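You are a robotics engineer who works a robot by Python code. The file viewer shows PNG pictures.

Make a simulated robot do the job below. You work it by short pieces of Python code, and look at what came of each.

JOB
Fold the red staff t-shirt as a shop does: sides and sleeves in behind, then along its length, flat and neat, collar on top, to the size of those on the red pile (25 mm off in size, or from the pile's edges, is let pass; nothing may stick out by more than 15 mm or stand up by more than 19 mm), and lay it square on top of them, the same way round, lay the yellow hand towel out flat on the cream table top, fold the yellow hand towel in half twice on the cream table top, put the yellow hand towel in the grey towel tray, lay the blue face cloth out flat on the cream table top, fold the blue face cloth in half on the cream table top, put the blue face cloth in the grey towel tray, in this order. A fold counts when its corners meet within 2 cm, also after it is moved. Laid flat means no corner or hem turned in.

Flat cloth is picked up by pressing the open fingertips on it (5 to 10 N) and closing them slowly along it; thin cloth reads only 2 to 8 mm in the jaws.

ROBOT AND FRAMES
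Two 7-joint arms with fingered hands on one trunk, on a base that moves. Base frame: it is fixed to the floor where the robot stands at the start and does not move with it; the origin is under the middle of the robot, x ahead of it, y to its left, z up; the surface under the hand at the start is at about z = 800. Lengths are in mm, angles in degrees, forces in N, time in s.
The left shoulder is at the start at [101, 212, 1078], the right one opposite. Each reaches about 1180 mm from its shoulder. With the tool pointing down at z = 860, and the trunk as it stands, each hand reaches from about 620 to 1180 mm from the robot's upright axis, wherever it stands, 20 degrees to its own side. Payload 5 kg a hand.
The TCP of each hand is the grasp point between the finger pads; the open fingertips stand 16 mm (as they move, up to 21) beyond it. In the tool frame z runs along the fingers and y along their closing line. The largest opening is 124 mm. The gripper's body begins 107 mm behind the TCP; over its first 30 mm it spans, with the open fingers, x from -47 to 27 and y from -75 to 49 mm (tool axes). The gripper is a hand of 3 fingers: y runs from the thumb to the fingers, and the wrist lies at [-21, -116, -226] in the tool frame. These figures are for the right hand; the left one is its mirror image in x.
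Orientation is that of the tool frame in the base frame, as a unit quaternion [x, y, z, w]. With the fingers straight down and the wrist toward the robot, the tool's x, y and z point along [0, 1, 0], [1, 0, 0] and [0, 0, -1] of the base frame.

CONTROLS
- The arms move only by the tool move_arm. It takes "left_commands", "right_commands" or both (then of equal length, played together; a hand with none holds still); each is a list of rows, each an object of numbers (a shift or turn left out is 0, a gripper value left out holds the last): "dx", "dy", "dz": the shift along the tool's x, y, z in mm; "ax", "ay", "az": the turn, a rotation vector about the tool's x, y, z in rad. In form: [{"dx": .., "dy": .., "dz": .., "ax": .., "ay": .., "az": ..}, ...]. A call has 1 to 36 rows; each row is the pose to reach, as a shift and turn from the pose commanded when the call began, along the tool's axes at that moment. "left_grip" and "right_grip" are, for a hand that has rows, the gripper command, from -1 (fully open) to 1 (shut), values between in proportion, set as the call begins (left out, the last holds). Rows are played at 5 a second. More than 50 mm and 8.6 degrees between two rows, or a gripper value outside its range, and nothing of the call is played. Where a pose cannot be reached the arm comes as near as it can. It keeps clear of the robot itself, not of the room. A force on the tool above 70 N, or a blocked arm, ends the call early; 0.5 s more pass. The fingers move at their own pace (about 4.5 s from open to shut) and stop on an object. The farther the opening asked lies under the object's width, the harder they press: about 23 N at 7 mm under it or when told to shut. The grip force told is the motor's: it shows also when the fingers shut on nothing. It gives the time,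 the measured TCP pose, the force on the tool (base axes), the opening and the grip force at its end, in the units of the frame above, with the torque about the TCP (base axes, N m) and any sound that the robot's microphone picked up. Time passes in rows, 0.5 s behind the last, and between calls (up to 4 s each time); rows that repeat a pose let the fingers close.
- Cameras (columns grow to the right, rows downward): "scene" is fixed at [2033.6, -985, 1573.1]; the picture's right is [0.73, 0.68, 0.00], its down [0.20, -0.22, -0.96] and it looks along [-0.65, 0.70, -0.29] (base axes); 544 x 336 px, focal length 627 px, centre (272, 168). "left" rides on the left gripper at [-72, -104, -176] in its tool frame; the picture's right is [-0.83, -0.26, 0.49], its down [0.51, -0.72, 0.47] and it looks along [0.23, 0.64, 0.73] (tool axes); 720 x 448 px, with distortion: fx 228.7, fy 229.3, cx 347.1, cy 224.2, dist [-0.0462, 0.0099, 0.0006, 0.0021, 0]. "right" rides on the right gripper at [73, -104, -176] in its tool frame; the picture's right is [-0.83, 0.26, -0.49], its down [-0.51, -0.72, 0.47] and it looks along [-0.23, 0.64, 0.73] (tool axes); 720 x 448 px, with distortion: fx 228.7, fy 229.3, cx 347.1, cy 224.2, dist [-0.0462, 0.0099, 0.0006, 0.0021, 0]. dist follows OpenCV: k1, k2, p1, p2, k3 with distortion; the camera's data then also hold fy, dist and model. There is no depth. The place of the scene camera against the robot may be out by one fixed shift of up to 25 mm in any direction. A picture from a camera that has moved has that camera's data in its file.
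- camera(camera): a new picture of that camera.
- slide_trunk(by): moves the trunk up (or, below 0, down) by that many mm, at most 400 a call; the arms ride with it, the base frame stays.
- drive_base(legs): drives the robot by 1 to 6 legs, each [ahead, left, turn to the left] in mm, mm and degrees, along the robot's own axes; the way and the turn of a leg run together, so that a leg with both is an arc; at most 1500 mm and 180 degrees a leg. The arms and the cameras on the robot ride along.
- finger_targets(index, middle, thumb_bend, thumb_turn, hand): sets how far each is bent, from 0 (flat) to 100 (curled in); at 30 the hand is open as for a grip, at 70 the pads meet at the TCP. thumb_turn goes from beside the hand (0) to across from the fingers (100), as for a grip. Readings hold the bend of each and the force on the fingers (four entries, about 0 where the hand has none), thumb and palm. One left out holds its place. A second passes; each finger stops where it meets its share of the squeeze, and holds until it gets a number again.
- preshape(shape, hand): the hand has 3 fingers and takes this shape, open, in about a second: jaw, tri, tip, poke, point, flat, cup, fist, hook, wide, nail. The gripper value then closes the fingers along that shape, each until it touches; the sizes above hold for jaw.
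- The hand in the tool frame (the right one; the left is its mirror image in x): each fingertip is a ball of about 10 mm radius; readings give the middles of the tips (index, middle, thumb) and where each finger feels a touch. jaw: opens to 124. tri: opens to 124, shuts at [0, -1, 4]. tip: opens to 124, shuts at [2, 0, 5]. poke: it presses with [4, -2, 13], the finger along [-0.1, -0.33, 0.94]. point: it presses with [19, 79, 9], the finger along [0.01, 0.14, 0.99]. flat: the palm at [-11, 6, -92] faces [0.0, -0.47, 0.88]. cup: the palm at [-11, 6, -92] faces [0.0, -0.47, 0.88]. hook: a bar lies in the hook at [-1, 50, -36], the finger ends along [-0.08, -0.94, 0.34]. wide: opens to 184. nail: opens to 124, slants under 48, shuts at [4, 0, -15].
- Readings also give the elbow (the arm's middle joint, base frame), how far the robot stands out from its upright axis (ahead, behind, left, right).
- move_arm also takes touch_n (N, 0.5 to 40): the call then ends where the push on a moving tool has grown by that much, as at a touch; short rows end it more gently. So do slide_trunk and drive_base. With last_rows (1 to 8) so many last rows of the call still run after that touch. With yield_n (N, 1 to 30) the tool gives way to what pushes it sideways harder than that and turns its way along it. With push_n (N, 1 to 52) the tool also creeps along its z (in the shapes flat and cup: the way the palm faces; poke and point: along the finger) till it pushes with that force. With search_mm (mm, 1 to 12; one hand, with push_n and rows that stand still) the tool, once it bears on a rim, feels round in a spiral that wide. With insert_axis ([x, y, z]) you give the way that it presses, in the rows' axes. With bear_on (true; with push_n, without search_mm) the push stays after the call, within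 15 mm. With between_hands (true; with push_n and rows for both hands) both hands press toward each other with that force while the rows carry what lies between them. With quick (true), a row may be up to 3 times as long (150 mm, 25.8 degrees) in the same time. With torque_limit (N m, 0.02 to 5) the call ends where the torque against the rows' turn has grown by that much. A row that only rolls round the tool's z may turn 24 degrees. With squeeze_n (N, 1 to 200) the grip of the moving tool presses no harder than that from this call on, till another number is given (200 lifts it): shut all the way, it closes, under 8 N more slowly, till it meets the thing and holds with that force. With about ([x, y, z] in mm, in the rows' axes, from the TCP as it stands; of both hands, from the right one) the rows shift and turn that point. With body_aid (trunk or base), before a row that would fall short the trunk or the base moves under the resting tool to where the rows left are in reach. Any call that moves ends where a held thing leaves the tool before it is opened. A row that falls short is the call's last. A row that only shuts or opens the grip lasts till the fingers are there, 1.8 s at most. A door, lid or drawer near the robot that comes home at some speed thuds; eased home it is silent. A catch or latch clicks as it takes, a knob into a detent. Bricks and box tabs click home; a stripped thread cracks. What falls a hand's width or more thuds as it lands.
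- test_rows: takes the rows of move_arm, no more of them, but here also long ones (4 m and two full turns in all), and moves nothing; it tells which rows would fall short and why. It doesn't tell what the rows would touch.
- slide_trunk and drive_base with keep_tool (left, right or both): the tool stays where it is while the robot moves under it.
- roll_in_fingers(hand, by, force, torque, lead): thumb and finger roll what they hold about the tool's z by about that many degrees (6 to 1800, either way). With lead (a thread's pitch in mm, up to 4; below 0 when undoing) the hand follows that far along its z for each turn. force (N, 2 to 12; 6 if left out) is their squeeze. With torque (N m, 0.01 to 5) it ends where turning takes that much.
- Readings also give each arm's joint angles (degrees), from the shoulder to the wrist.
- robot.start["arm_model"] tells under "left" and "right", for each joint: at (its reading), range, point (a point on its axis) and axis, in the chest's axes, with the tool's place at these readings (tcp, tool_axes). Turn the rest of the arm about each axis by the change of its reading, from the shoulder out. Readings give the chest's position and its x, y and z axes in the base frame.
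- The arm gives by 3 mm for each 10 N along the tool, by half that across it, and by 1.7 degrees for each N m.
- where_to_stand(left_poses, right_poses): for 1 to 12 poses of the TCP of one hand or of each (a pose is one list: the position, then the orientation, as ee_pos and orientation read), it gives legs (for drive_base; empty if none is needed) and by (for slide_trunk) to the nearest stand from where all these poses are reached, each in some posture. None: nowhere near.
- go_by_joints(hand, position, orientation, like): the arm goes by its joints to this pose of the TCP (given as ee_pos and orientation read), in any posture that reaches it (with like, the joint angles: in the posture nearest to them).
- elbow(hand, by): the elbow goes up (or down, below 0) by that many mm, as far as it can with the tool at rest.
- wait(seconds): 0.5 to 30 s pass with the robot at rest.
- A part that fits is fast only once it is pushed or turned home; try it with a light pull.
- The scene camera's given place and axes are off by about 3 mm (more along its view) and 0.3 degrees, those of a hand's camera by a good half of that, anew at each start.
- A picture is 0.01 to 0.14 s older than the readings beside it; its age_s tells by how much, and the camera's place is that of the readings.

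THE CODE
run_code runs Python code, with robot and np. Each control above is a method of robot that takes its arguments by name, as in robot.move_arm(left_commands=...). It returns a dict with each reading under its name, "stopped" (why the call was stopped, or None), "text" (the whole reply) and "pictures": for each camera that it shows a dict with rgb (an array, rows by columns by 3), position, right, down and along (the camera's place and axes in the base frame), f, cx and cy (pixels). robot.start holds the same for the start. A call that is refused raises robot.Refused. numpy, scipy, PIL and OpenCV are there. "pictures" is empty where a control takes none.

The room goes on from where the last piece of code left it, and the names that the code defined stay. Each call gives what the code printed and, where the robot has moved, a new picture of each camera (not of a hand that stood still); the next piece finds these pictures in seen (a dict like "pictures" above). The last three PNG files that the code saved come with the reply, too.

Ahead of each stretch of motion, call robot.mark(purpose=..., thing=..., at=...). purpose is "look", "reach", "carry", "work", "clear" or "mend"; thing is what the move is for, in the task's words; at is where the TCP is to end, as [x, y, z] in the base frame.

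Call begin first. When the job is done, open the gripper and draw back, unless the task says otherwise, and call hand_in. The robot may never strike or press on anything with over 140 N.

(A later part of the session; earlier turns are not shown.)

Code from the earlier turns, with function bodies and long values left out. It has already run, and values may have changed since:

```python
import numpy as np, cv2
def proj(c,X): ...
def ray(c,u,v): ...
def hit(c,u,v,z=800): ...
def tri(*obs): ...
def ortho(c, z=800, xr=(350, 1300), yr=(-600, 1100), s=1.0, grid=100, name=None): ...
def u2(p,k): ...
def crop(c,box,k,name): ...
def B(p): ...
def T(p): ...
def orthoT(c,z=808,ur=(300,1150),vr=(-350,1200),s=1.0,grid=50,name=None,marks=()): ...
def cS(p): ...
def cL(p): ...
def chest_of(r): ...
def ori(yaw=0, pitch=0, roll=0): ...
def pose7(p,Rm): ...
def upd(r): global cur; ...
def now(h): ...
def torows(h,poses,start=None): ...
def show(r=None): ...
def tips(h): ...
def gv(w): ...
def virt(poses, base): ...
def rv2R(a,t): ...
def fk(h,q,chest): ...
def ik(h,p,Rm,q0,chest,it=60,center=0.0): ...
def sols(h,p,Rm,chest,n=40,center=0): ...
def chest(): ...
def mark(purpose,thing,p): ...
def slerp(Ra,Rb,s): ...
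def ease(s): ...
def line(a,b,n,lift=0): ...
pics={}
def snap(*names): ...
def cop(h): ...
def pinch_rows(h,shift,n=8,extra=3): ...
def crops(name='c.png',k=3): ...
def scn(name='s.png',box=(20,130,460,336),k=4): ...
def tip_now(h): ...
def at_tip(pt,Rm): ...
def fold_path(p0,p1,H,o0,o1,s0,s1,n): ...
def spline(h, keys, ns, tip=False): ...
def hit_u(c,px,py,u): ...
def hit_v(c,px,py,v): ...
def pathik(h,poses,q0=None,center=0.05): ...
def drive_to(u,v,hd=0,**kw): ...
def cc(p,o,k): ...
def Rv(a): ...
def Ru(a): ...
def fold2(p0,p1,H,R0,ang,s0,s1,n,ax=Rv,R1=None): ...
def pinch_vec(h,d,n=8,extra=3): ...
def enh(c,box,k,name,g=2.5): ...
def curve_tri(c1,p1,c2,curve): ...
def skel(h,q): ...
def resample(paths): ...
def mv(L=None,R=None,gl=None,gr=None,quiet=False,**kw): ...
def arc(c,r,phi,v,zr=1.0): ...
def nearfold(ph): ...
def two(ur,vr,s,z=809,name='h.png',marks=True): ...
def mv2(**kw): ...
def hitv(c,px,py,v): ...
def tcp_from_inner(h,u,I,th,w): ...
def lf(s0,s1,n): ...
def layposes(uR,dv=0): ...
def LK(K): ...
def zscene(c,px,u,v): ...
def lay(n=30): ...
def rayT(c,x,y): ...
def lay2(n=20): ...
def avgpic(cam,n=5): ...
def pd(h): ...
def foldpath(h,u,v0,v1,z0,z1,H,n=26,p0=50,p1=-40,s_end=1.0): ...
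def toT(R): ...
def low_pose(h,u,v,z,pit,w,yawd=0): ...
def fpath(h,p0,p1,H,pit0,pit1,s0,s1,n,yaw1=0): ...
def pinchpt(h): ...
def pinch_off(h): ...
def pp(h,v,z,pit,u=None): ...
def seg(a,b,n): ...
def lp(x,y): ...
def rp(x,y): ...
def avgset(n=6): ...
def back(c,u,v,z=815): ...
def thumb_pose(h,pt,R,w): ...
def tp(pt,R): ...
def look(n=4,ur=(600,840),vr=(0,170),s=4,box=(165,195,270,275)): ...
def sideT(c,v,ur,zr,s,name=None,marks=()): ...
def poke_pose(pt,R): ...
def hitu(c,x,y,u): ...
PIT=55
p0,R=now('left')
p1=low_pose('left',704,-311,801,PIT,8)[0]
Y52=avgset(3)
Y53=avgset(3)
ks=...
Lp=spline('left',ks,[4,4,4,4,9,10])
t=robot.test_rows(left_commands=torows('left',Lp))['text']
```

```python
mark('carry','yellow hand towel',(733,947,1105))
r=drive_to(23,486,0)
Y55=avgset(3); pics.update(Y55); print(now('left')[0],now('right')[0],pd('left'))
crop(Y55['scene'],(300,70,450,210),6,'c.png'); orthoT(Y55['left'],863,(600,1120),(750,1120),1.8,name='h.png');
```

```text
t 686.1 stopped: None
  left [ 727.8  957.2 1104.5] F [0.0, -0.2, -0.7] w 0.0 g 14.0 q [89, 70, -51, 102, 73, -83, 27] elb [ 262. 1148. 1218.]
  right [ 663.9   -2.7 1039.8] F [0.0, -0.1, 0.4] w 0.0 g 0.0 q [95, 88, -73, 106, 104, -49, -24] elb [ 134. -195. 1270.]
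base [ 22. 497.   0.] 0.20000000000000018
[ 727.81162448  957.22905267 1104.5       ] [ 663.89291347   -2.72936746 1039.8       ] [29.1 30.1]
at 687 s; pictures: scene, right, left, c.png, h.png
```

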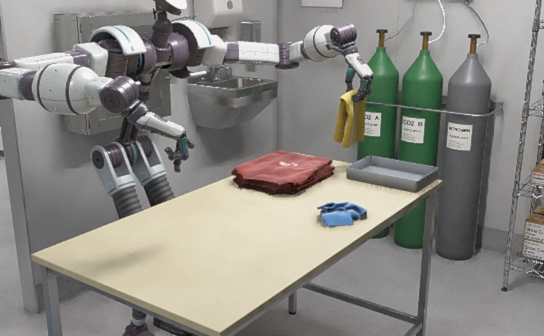

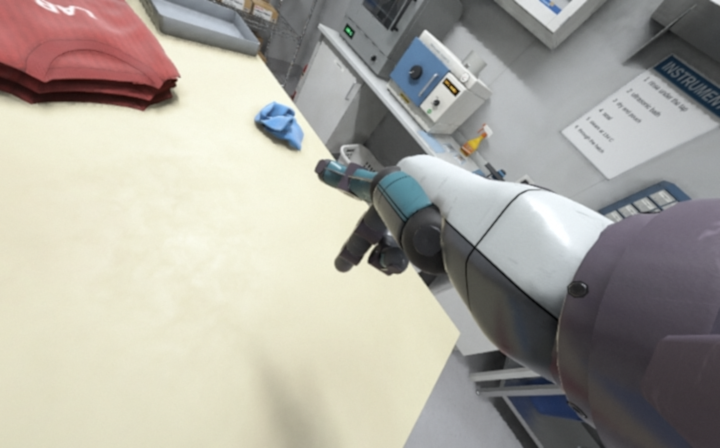

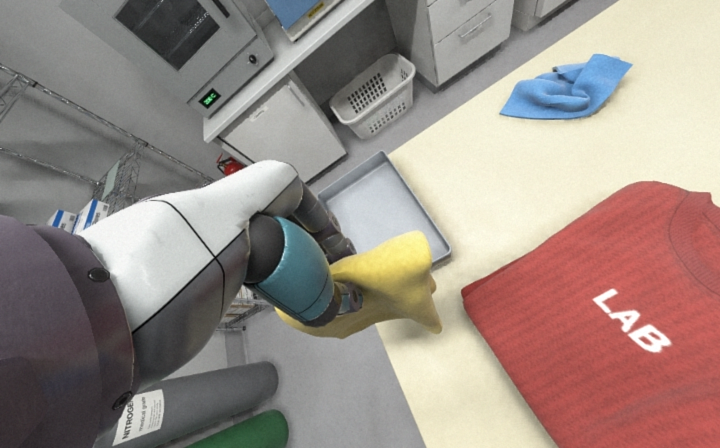

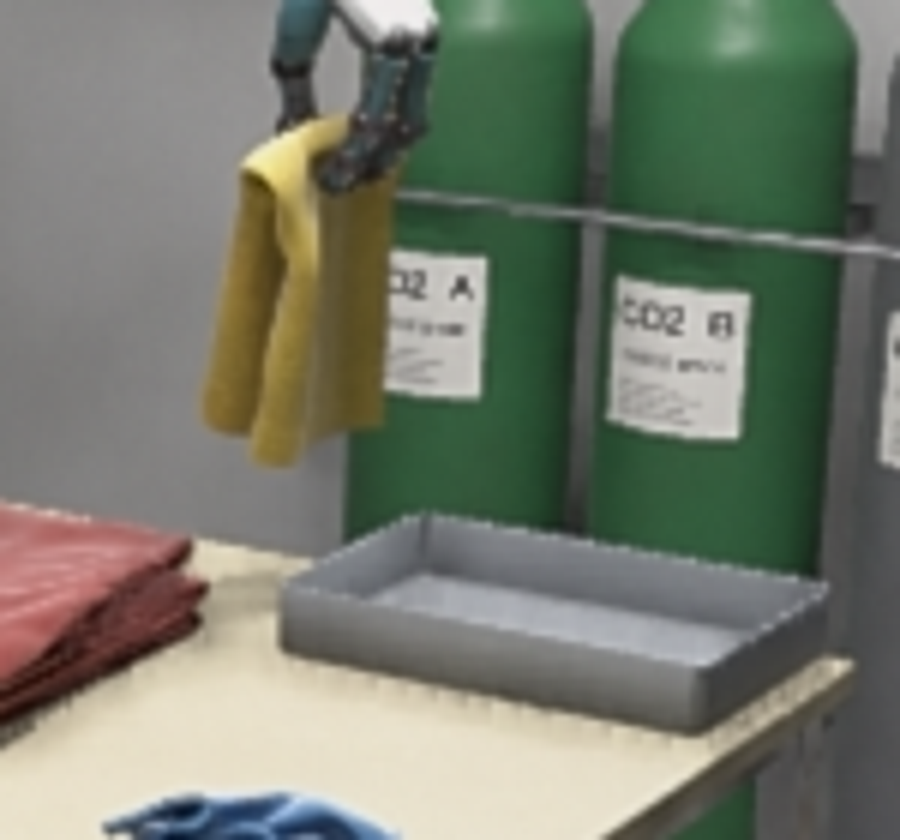

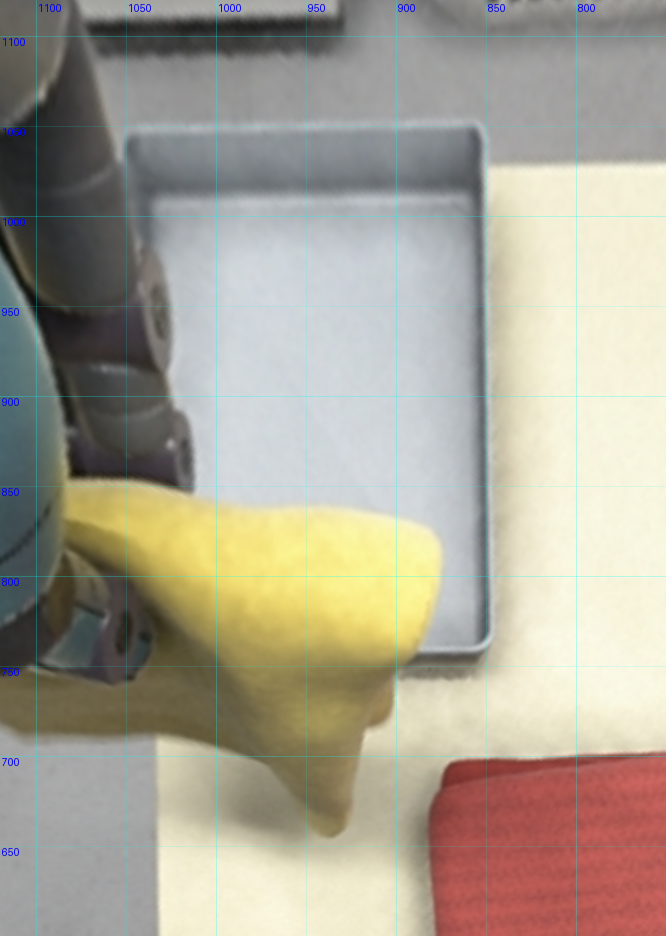

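```python
L_,S_=Y55['left'],Y55['scene']
for n,uv,s in [('far right',(1051,852),(416.2,181.2)),('near right',(759,850),(347,168)),('far left',(1048,1049),(437.8,167.3))]:
    X,res=tri((L_,*back(L_,*uv,863)),(S_,*s)); X=T(X); print(n,X.round(0),res,T(hit(L_,*back(L_,*uv,863),X[2])).round(0))
print('floor far edge',[T(hit(L_,*back(L_,1011,950,863),z)).round(0) for z in (805,808)])
print('top half corner',[T(hit(L_,*back(L_,657,935,863),z)).round(0) for z in (910,)], T(tri((L_,*back(L_,657,935,863)),(S_,300+215/6,70+428/6))[0]).round(0), T(tri((L_,*back(L_,718,908,863)),(S_,300+262/6,70+463/6))[0]).round(0))
PRo=(np.array([830,715,965.]),ori(60,0))
Rp=spline('right',[((740,330,1040),ori(45,0)),PRo],[9,11])
Lp=spline('left',[((728,957,1105),ori(0,-10)),((738,955,1018),ori(0,-12))],[10,10])
LAY=[((792,951,1008),ori(0,-16)),((850,948,980),ori(0,-20)),((895,948,928),ori(0,-22)),((928,948,873),ori(0,-22)),((952,948,836),ori(0,-20))]
print(robot.test_rows(left_commands=torows('left',Lp+LAY),right_commands=torows('right',Rp+[PRo]*5))['text'][:400])
```

```text
far right [1052.  849.  854.] [np.float64(6.5), np.float64(6.5)] [1059.  851.  854.]
near right [760. 848. 849.] [np.float64(2.4), np.float64(2.4)] [762. 849. 849.]
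far left [1051. 1050.  855.] [np.float64(3.2), np.float64(3.2)] [1055. 1052.  855.]
floor far edge [array([1059.,  959.,  805.]), array([1056.,  958.,  808.])]
top half corner [array([657., 930., 910.])] [657. 928. 923.] [710. 905. 913.]
every row is in reach
left fingertips at the last pose, as now bent (base frame): [[830.0, 1052.0, 829.0], [827.0, 1076.0, 828.0], [804.0, 1060.0, 840.0]]
right fingertips at the last pose, as now bent (base frame): [[735.0, 824.0, 959.0], [744.0, 805.0, 1021.0], [698.0, 882.0, 1011.0]]
at 688 s; pictures: scene
```

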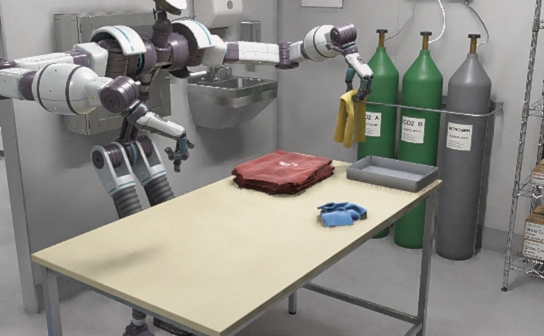

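```python
mark('carry','yellow hand towel',(960,949,836))
Lp=spline('left',[((730,957,1095),ori(0,-10)),((742,954,1014),ori(0,-12))],[10,10])
r=mv2(L=Lp,R=Rp)
Y56=avgset(3); pics.update(Y56); crop(Y56['scene'],(300,90,450,210),6,'c.png');
```

```text
t 692.5 stopped: None
  left [ 742.3  953.7 1013.6] F [-0.1, 0.1, -0.6] w 0.0 g 13.8 q [83, 68, -53, 100, 69, -77, 27] elb [ 269. 1140. 1191.]
  right [830.2 714.7 964.2] F [0.1, -0.1, 0.3] w 0.0 g 0.0 q [101, 10, -81, 74, 74, -56, 3] elb [ 551.  232. 1176.]
at 693 s; pictures: scene, right, left, c.png
```

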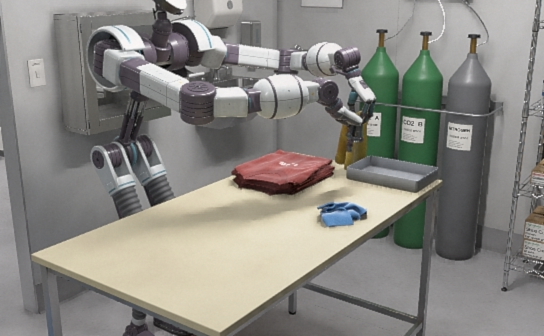

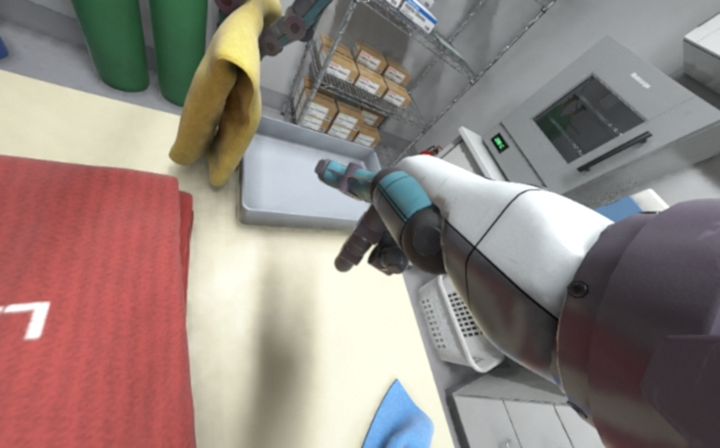

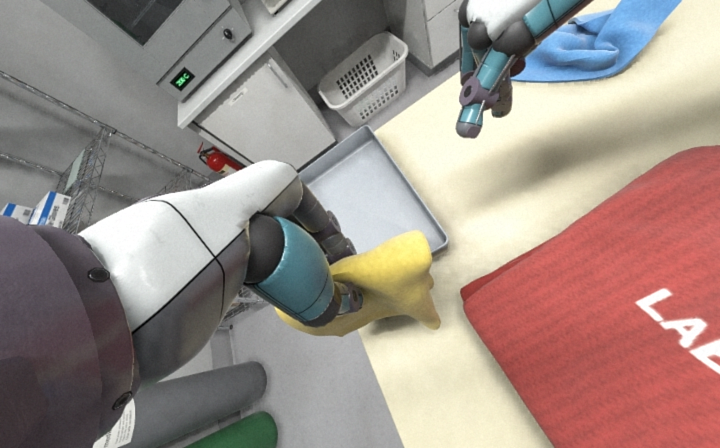

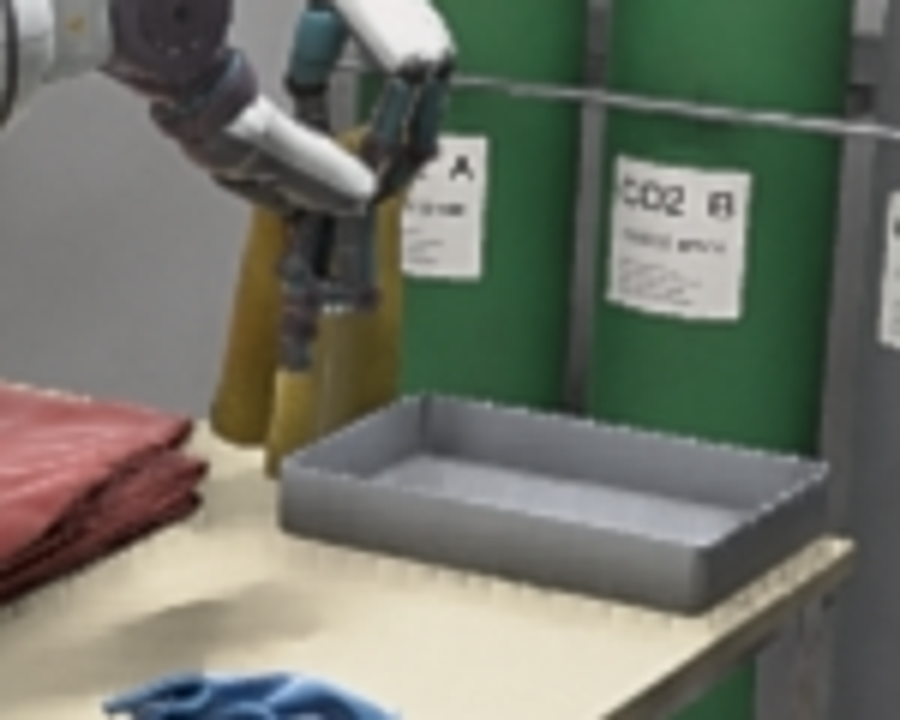

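```python
Lp=spline('left',[((795,951,1004),ori(0,-17)),((850,949,968),ori(0,-24)),((885,949,925),ori(0,-28))],[5,5,4])
r=mv2(L=Lp)
Y57=avgset(3); pics.update(Y57); crop(Y57['scene'],(300,90,450,210),6,'c.png'); crop(Y57['right'],(190,40,400,240),4,'a.png');
```

```text
t 696.6 stopped: None
  left [884.1 949.5 925.3] F [-0.5, 0.4, -0.4] w 0.0 g 13.6 q [94, 41, -59, 54, 66, -85, 8] elb [ 447.  999. 1159.]
  right [830.  714.6 964.4] F [0.2, -0.1, 0.5] w 0.0 g 0.0 q [101, 10, -81, 74, 74, -56, 3] elb [ 551.  231. 1176.]
at 697 s; pictures: scene, left, c.png, a.png
```

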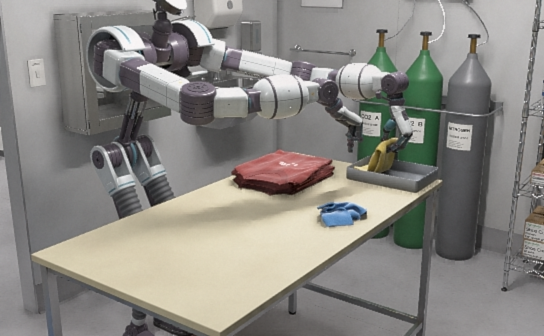

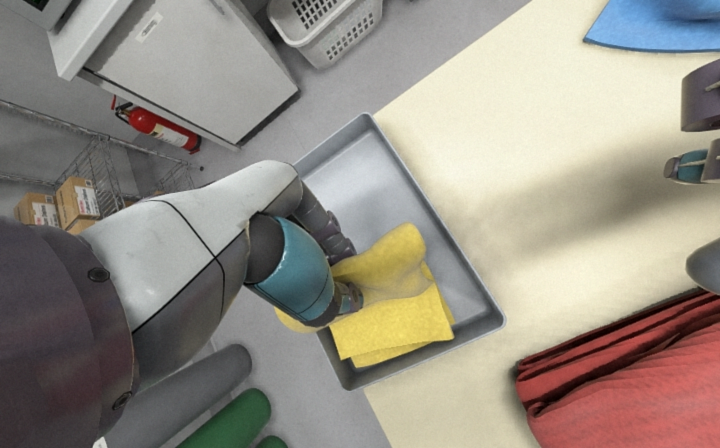

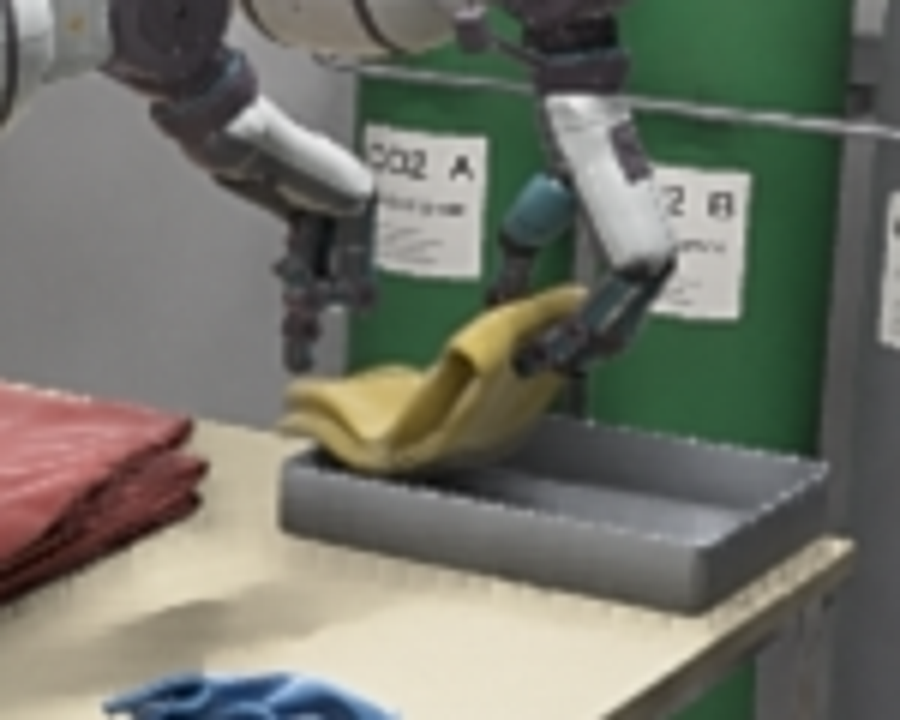

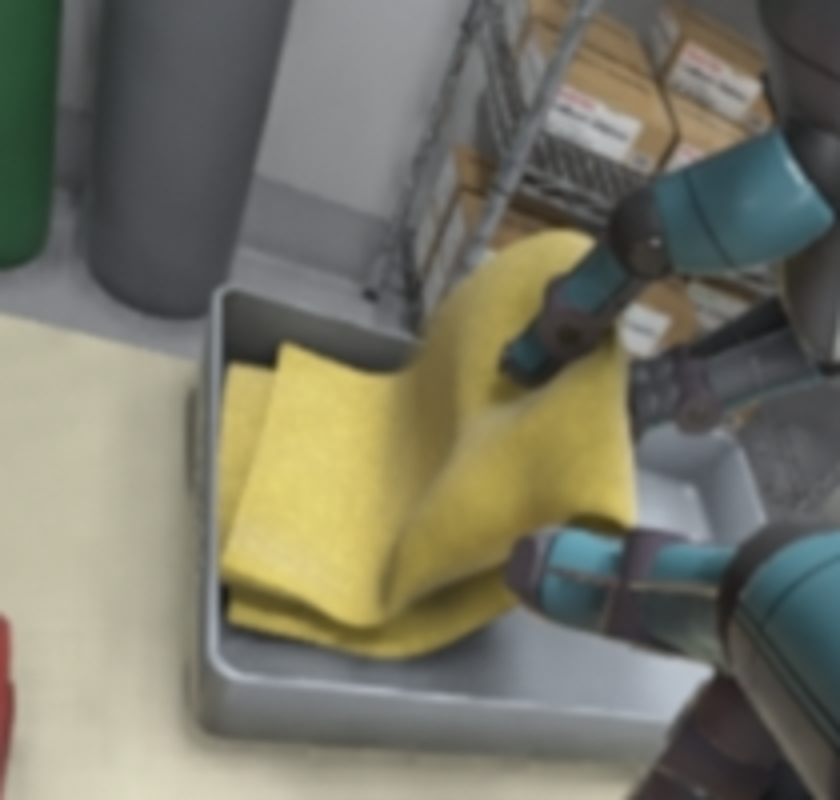

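```python
Lp=spline('left',[((925,949,878),ori(0,-24)),((958,949,840),ori(0,-18))],[5,5])
r=mv2(L=Lp,touch_n=6)
Y58=avgset(4); pics.update(Y58); crop(Y58['scene'],(330,110,450,210),7,'c.png'); crop(Y58['right'],(220,90,380,240),6,'a.png'); two((740,1080),(830,1070),2.8,z=820,name='h.png'); print(tips('left').round(0))
```

```text
t 702.9 stopped: None
  left [957.7 949.  839.8] F [-0.5, 0.2, 0.0] w 0.0 g 14.2 q [92, 33, -60, 38, 65, -67, 0] elb [ 478.  943. 1135.]
  right [829.8 714.7 964.5] F [0.1, -0.2, 0.0] w 0.0 g 0.1 q [101, 10, -81, 74, 74, -56, 3] elb [ 551.  231. 1175.]
[[961. 941. 833.]
 [961. 965. 832.]
 [936. 952. 842.]]
at 703 s; pictures: scene, left, c.png, a.png, h.png
```

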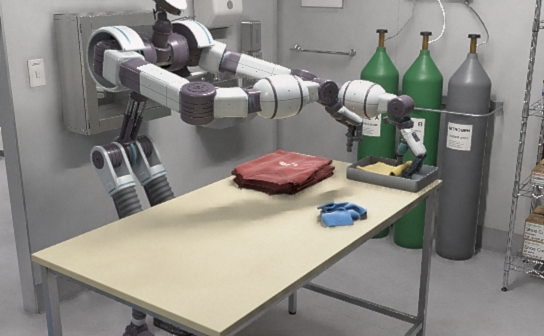

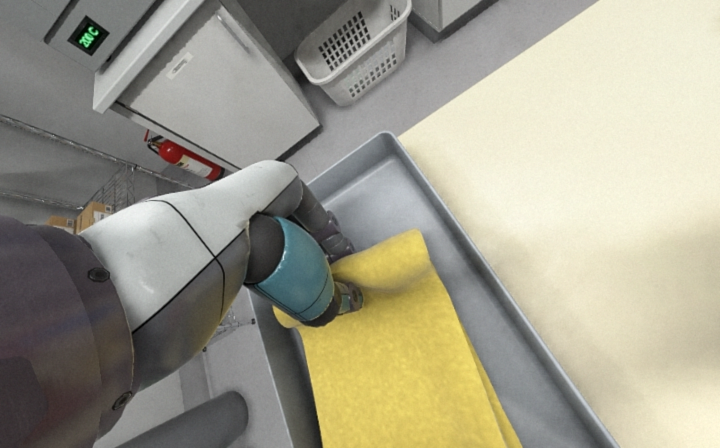

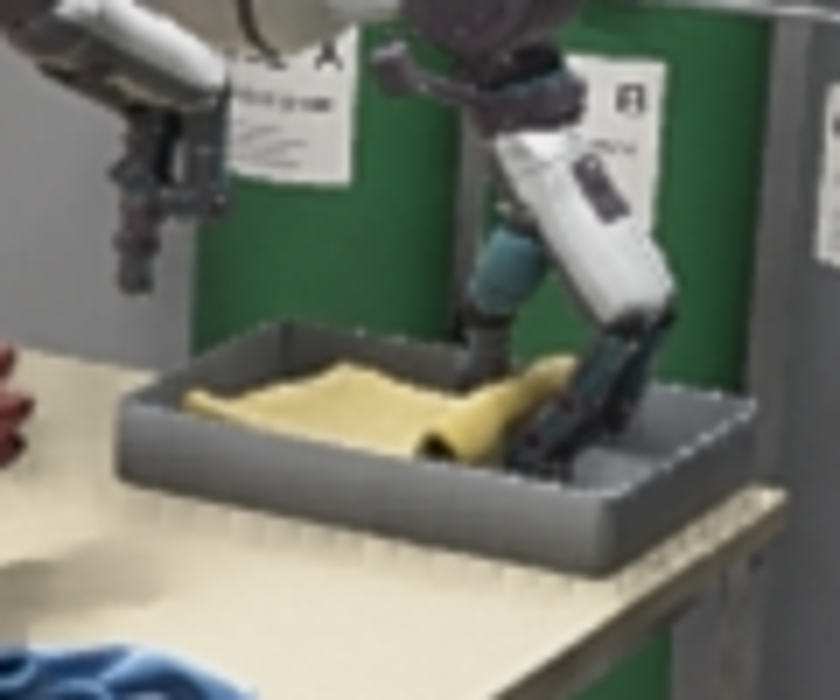

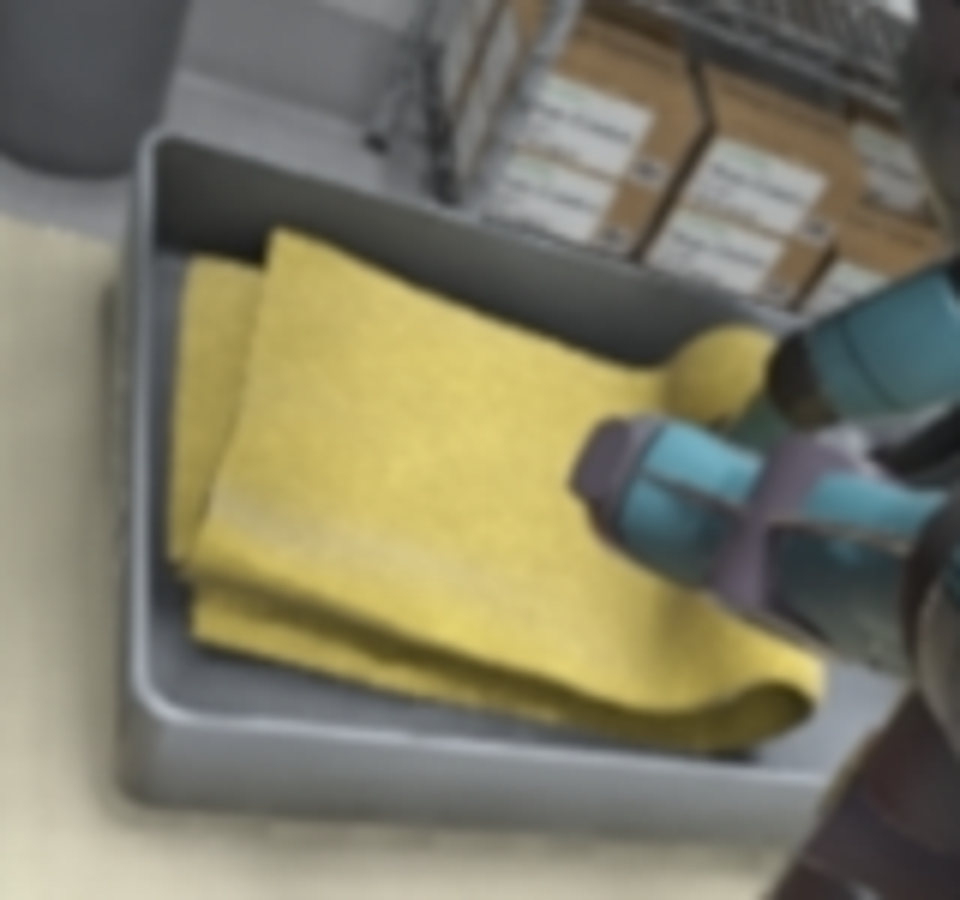

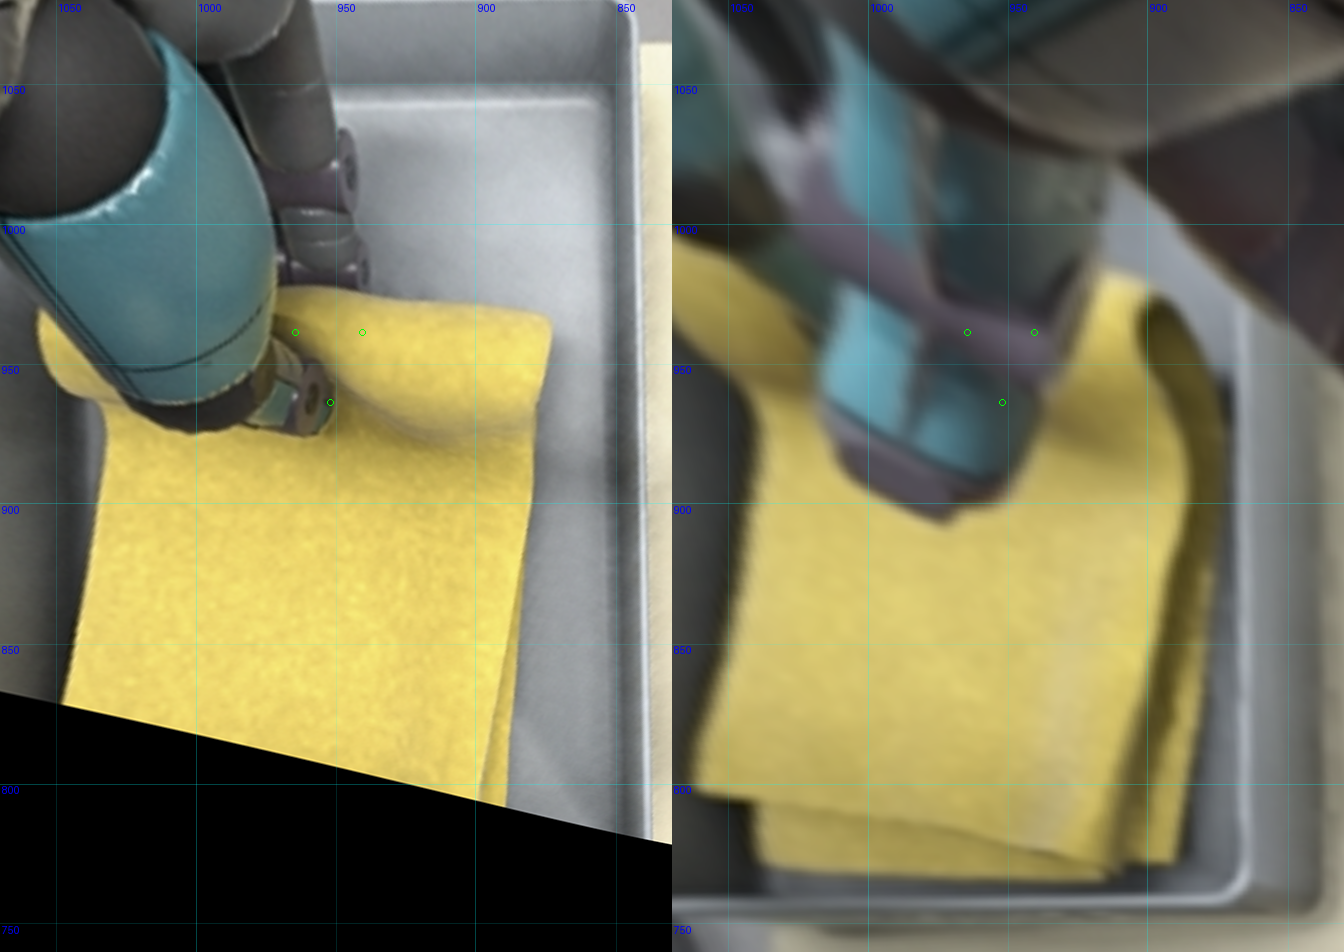

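```python
crop(Y57['left'],(320,290,470,385),8,'a.png')
L_,R_=Y57['left'],Y57['right']
for n,l,r_ in [('top',(340.5,359.5),(190+282/4,40+343/4)),('2nd',(357,367.5),(190+230/4,40+364/4)),('top near',(453.5,338.5),(190+222/4,40+580/4)),('bot near',(455,323),(190+230/4,40+620/4))]:
    X,res=tri((L_,*l),(R_,*r_)); print('Y57',n,T(X).round(0),res)
R_,S_=Y58['right'],Y58['scene']
for n,s,r_ in [('top',(379.6,162.3),(265.8,128.3)),('top near',(330+188/7,110+396/7),(220+183/6,90+572/6))]:
    X,res=tri((S_,*s),(R_,*r_)); print('Y58',n,T(X).round(0),res)
print([T(hit(R_,251.7,133,z)).round(0) for z in (815,820,825,830)], T(R_['position']))
crop(S_,(350,150,410,185),18,'c.png');
```

```text
Y57 top [ 788. 1051.  828.] [np.float64(1.8), np.float64(1.8)]
Y57 2nd [ 766. 1040.  816.] [np.float64(2.2), np.float64(2.2)]
Y57 top near [761. 903. 830.] [np.float64(0.3), np.float64(0.3)]
Y57 bot near [768. 894. 813.] [np.float64(1.9), np.float64(1.9)]
Y58 top [ 797. 1052.  828.] [np.float64(1.1), np.float64(1.1)]
Y58 top near [770. 899. 841.] [np.float64(4.2), np.float64(4.2)]
[array([ 773., 1042.,  815.]), array([ 772., 1036.,  820.]), array([ 771., 1030.,  825.]), array([ 770., 1024.,  830.])] [ 714.74828488  661.53468485 1140.6       ]
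at 703 s; pictures: a.png, c.png
```

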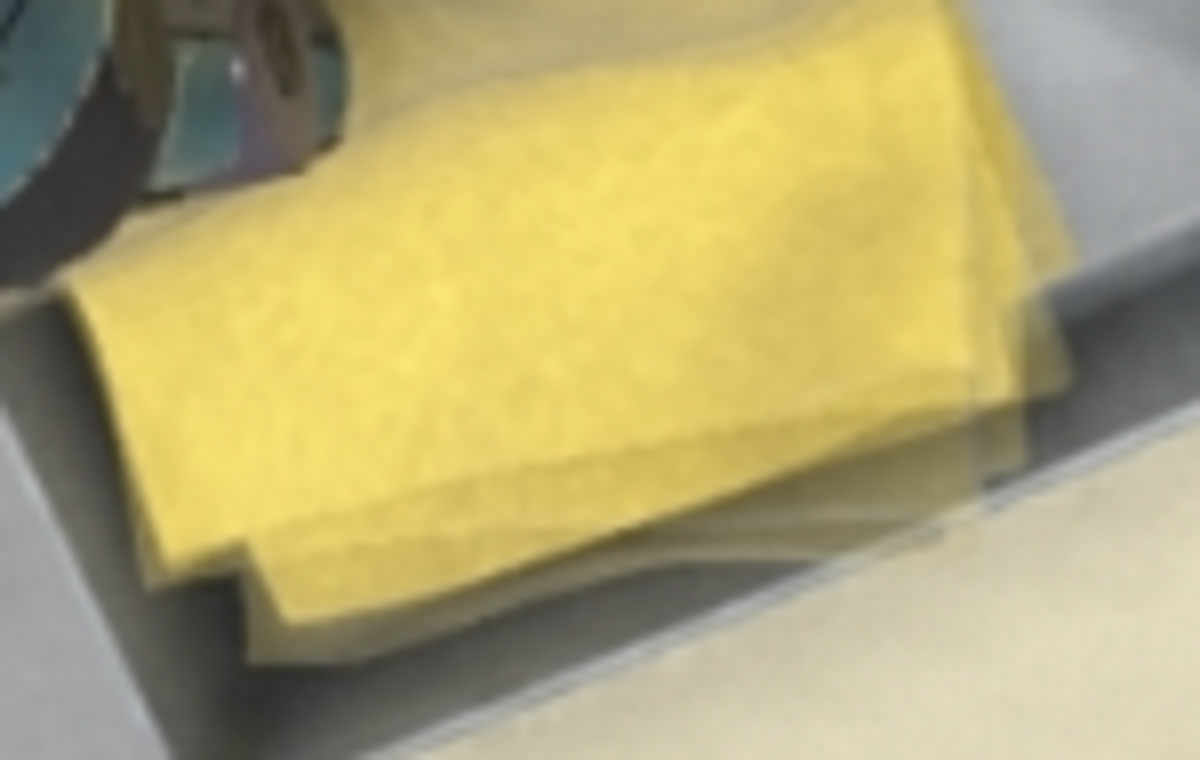

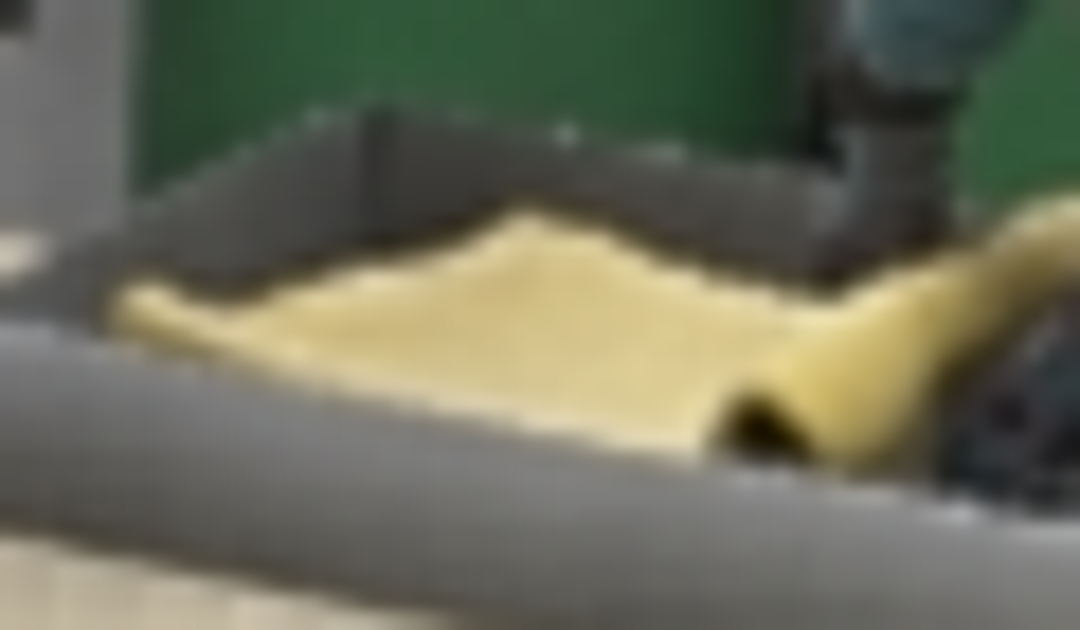

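```python
mark('carry','yellow hand towel',(982,939,842))
Lp=spline('left',[((982,939,842),ori(6,-8))],[8])
t=robot.test_rows(left_commands=torows('left',Lp))['text']; print(t[:200])
assert t.startswith('every')
r=mv2(L=Lp,touch_n=5)
Y59=avgset(4); pics.update(Y59); crop(Y59['scene'],(330,110,450,210),7,'c.png'); crop(Y59['right'],(220,90,380,240),6,'a.png'); two((740,1080),(830,1070),2.8,z=820,name='h.png'); print(tips('left').round(0))
```

```text
every row is in reach
left fingertips at the last pose, as now bent (base frame): [[864.0, 1049.0, 836.0], [858.0, 1072.0, 835.0], [835.0, 1053.0, 840.0]]
t 705.0 stopped: None
  left [982.1 939.1 841.9] F [-0.5, -0.1, 0.2] w 0.0 g 14.2 q [89, 37, -59, 48, 58, -59, 14] elb [ 456.  967. 1119.]
  right [829.9 714.6 964.5] F [0.1, 0.0, 0.3] w 0.0 g 0.0 q [101, 10, -81, 74, 74, -56, 3] elb [ 551.  231. 1175.]
[[988. 931. 836.]
 [987. 956. 835.]
 [960. 940. 841.]]
at 705 s; pictures: scene, left, c.png, a.png, h.png
```

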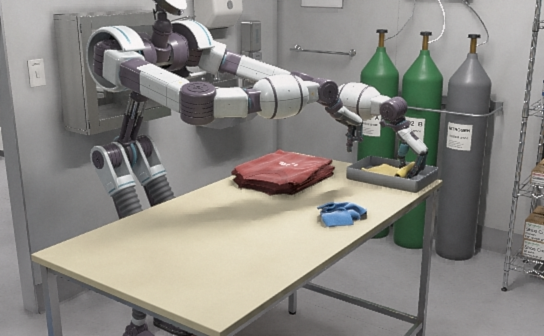

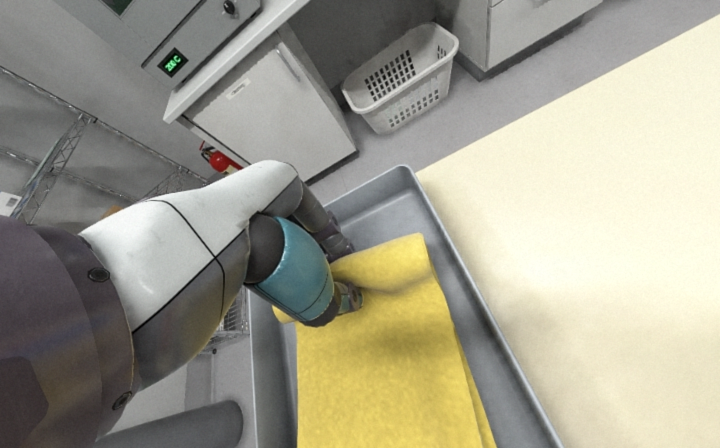

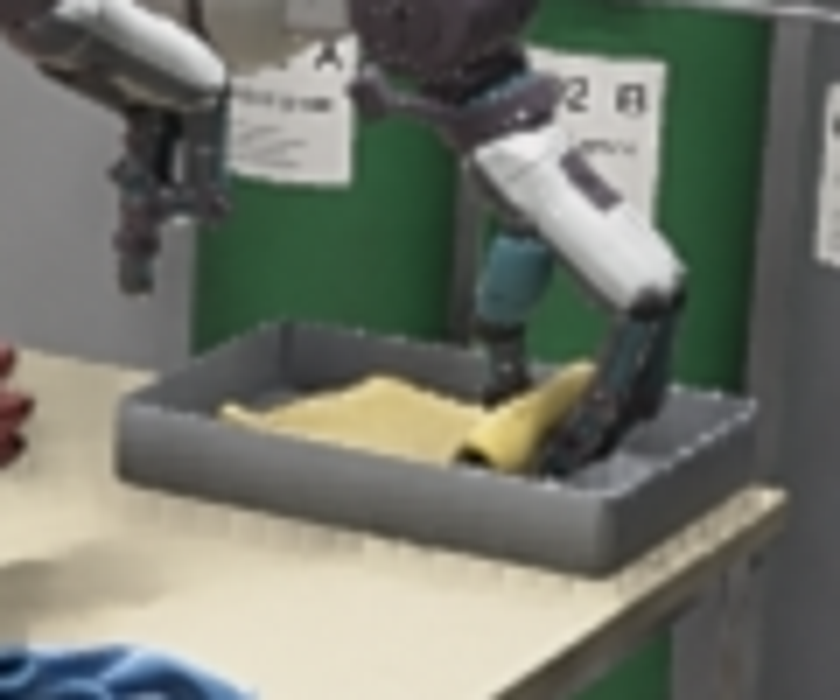

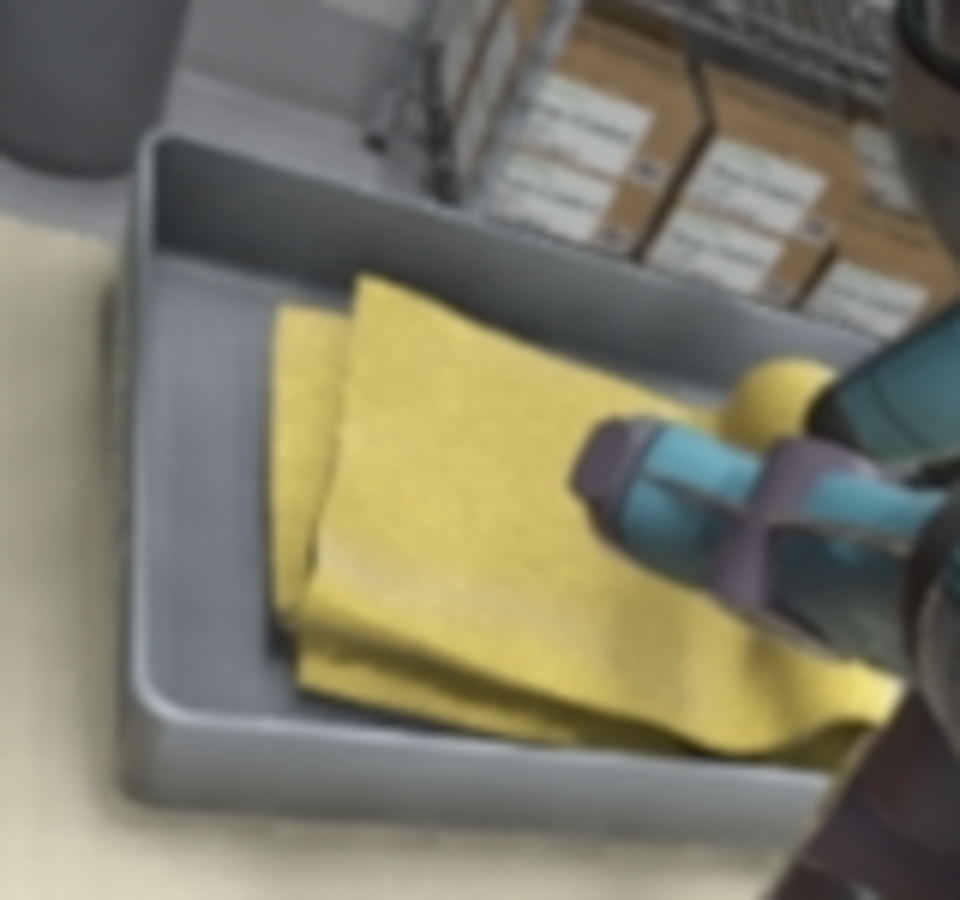

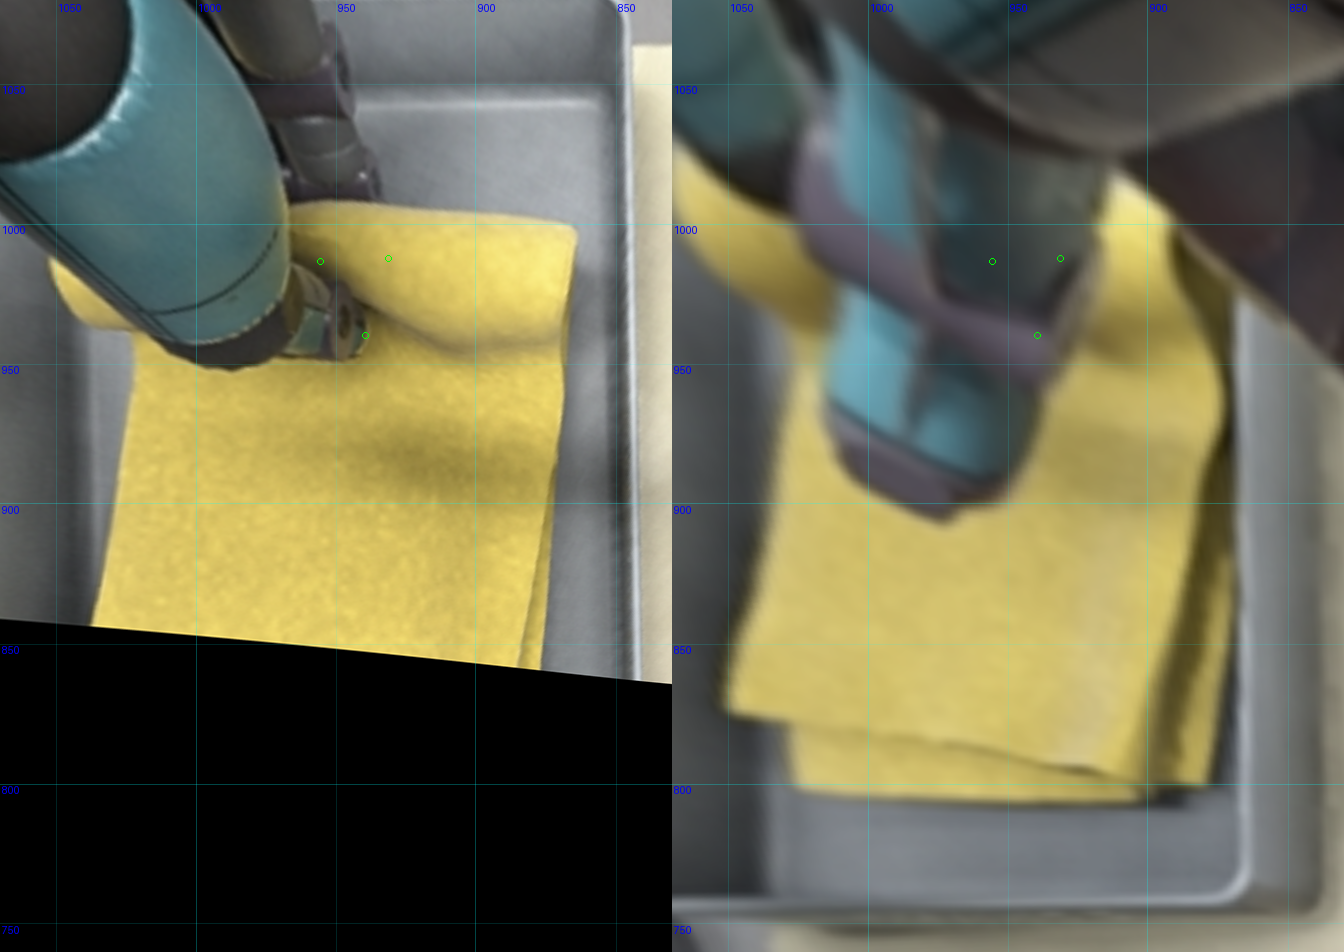

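```python
Rq=ori(85,18)
ks=[poke_pose((822,860,925),ori(75,10)),poke_pose((820,917,862),Rq)]
mark('work','yellow hand towel: square the top layer',poke_pose((814,899,837),Rq)[0])
Rp=spline('right',ks,[6,5])
t=robot.test_rows(right_commands=torows('right',Rp+[poke_pose((814,899,835),Rq)]))['text']; print(t[:200]); assert t.startswith('every')
r=mv2(R=Rp); print(tips('right').round(0))
Y60=avgset(4); pics.update(Y60); crop(Y60['scene'],(330,110,450,210),7,'c.png'); crop(Y60['right'],(240,150,480,340),4,'a.png'); orthoT(Y60['right'],820,(740,1080),(830,1070),2.8,name='h.png',marks=[tips('right')[0]]);
```

```text
every row is in reach
right fingertips at the last pose, as now bent (base frame): [[694.0, 995.0, 834.0], [711.0, 964.0, 889.0], [636.0, 1014.0, 896.0]]
t 707.8 stopped: None
  left [982.  939.2 841.9] F [-0.5, 0.1, 0.2] w 0.0 g 14.0 q [88, 36, -59, 48, 58, -59, 14] elb [ 456.  967. 1119.]
  right [820.6 907.  863.6] F [0.0, -0.1, 0.0] w 0.0 g 0.0 q [93, -12, -80, 36, 111, -43, -59] elb [ 516.  422. 1117.]
[[819. 917. 861.]
 [832. 885. 916.]
 [764. 945. 922.]]
at 708 s; pictures: scene, right, c.png, a.png, h.png
```

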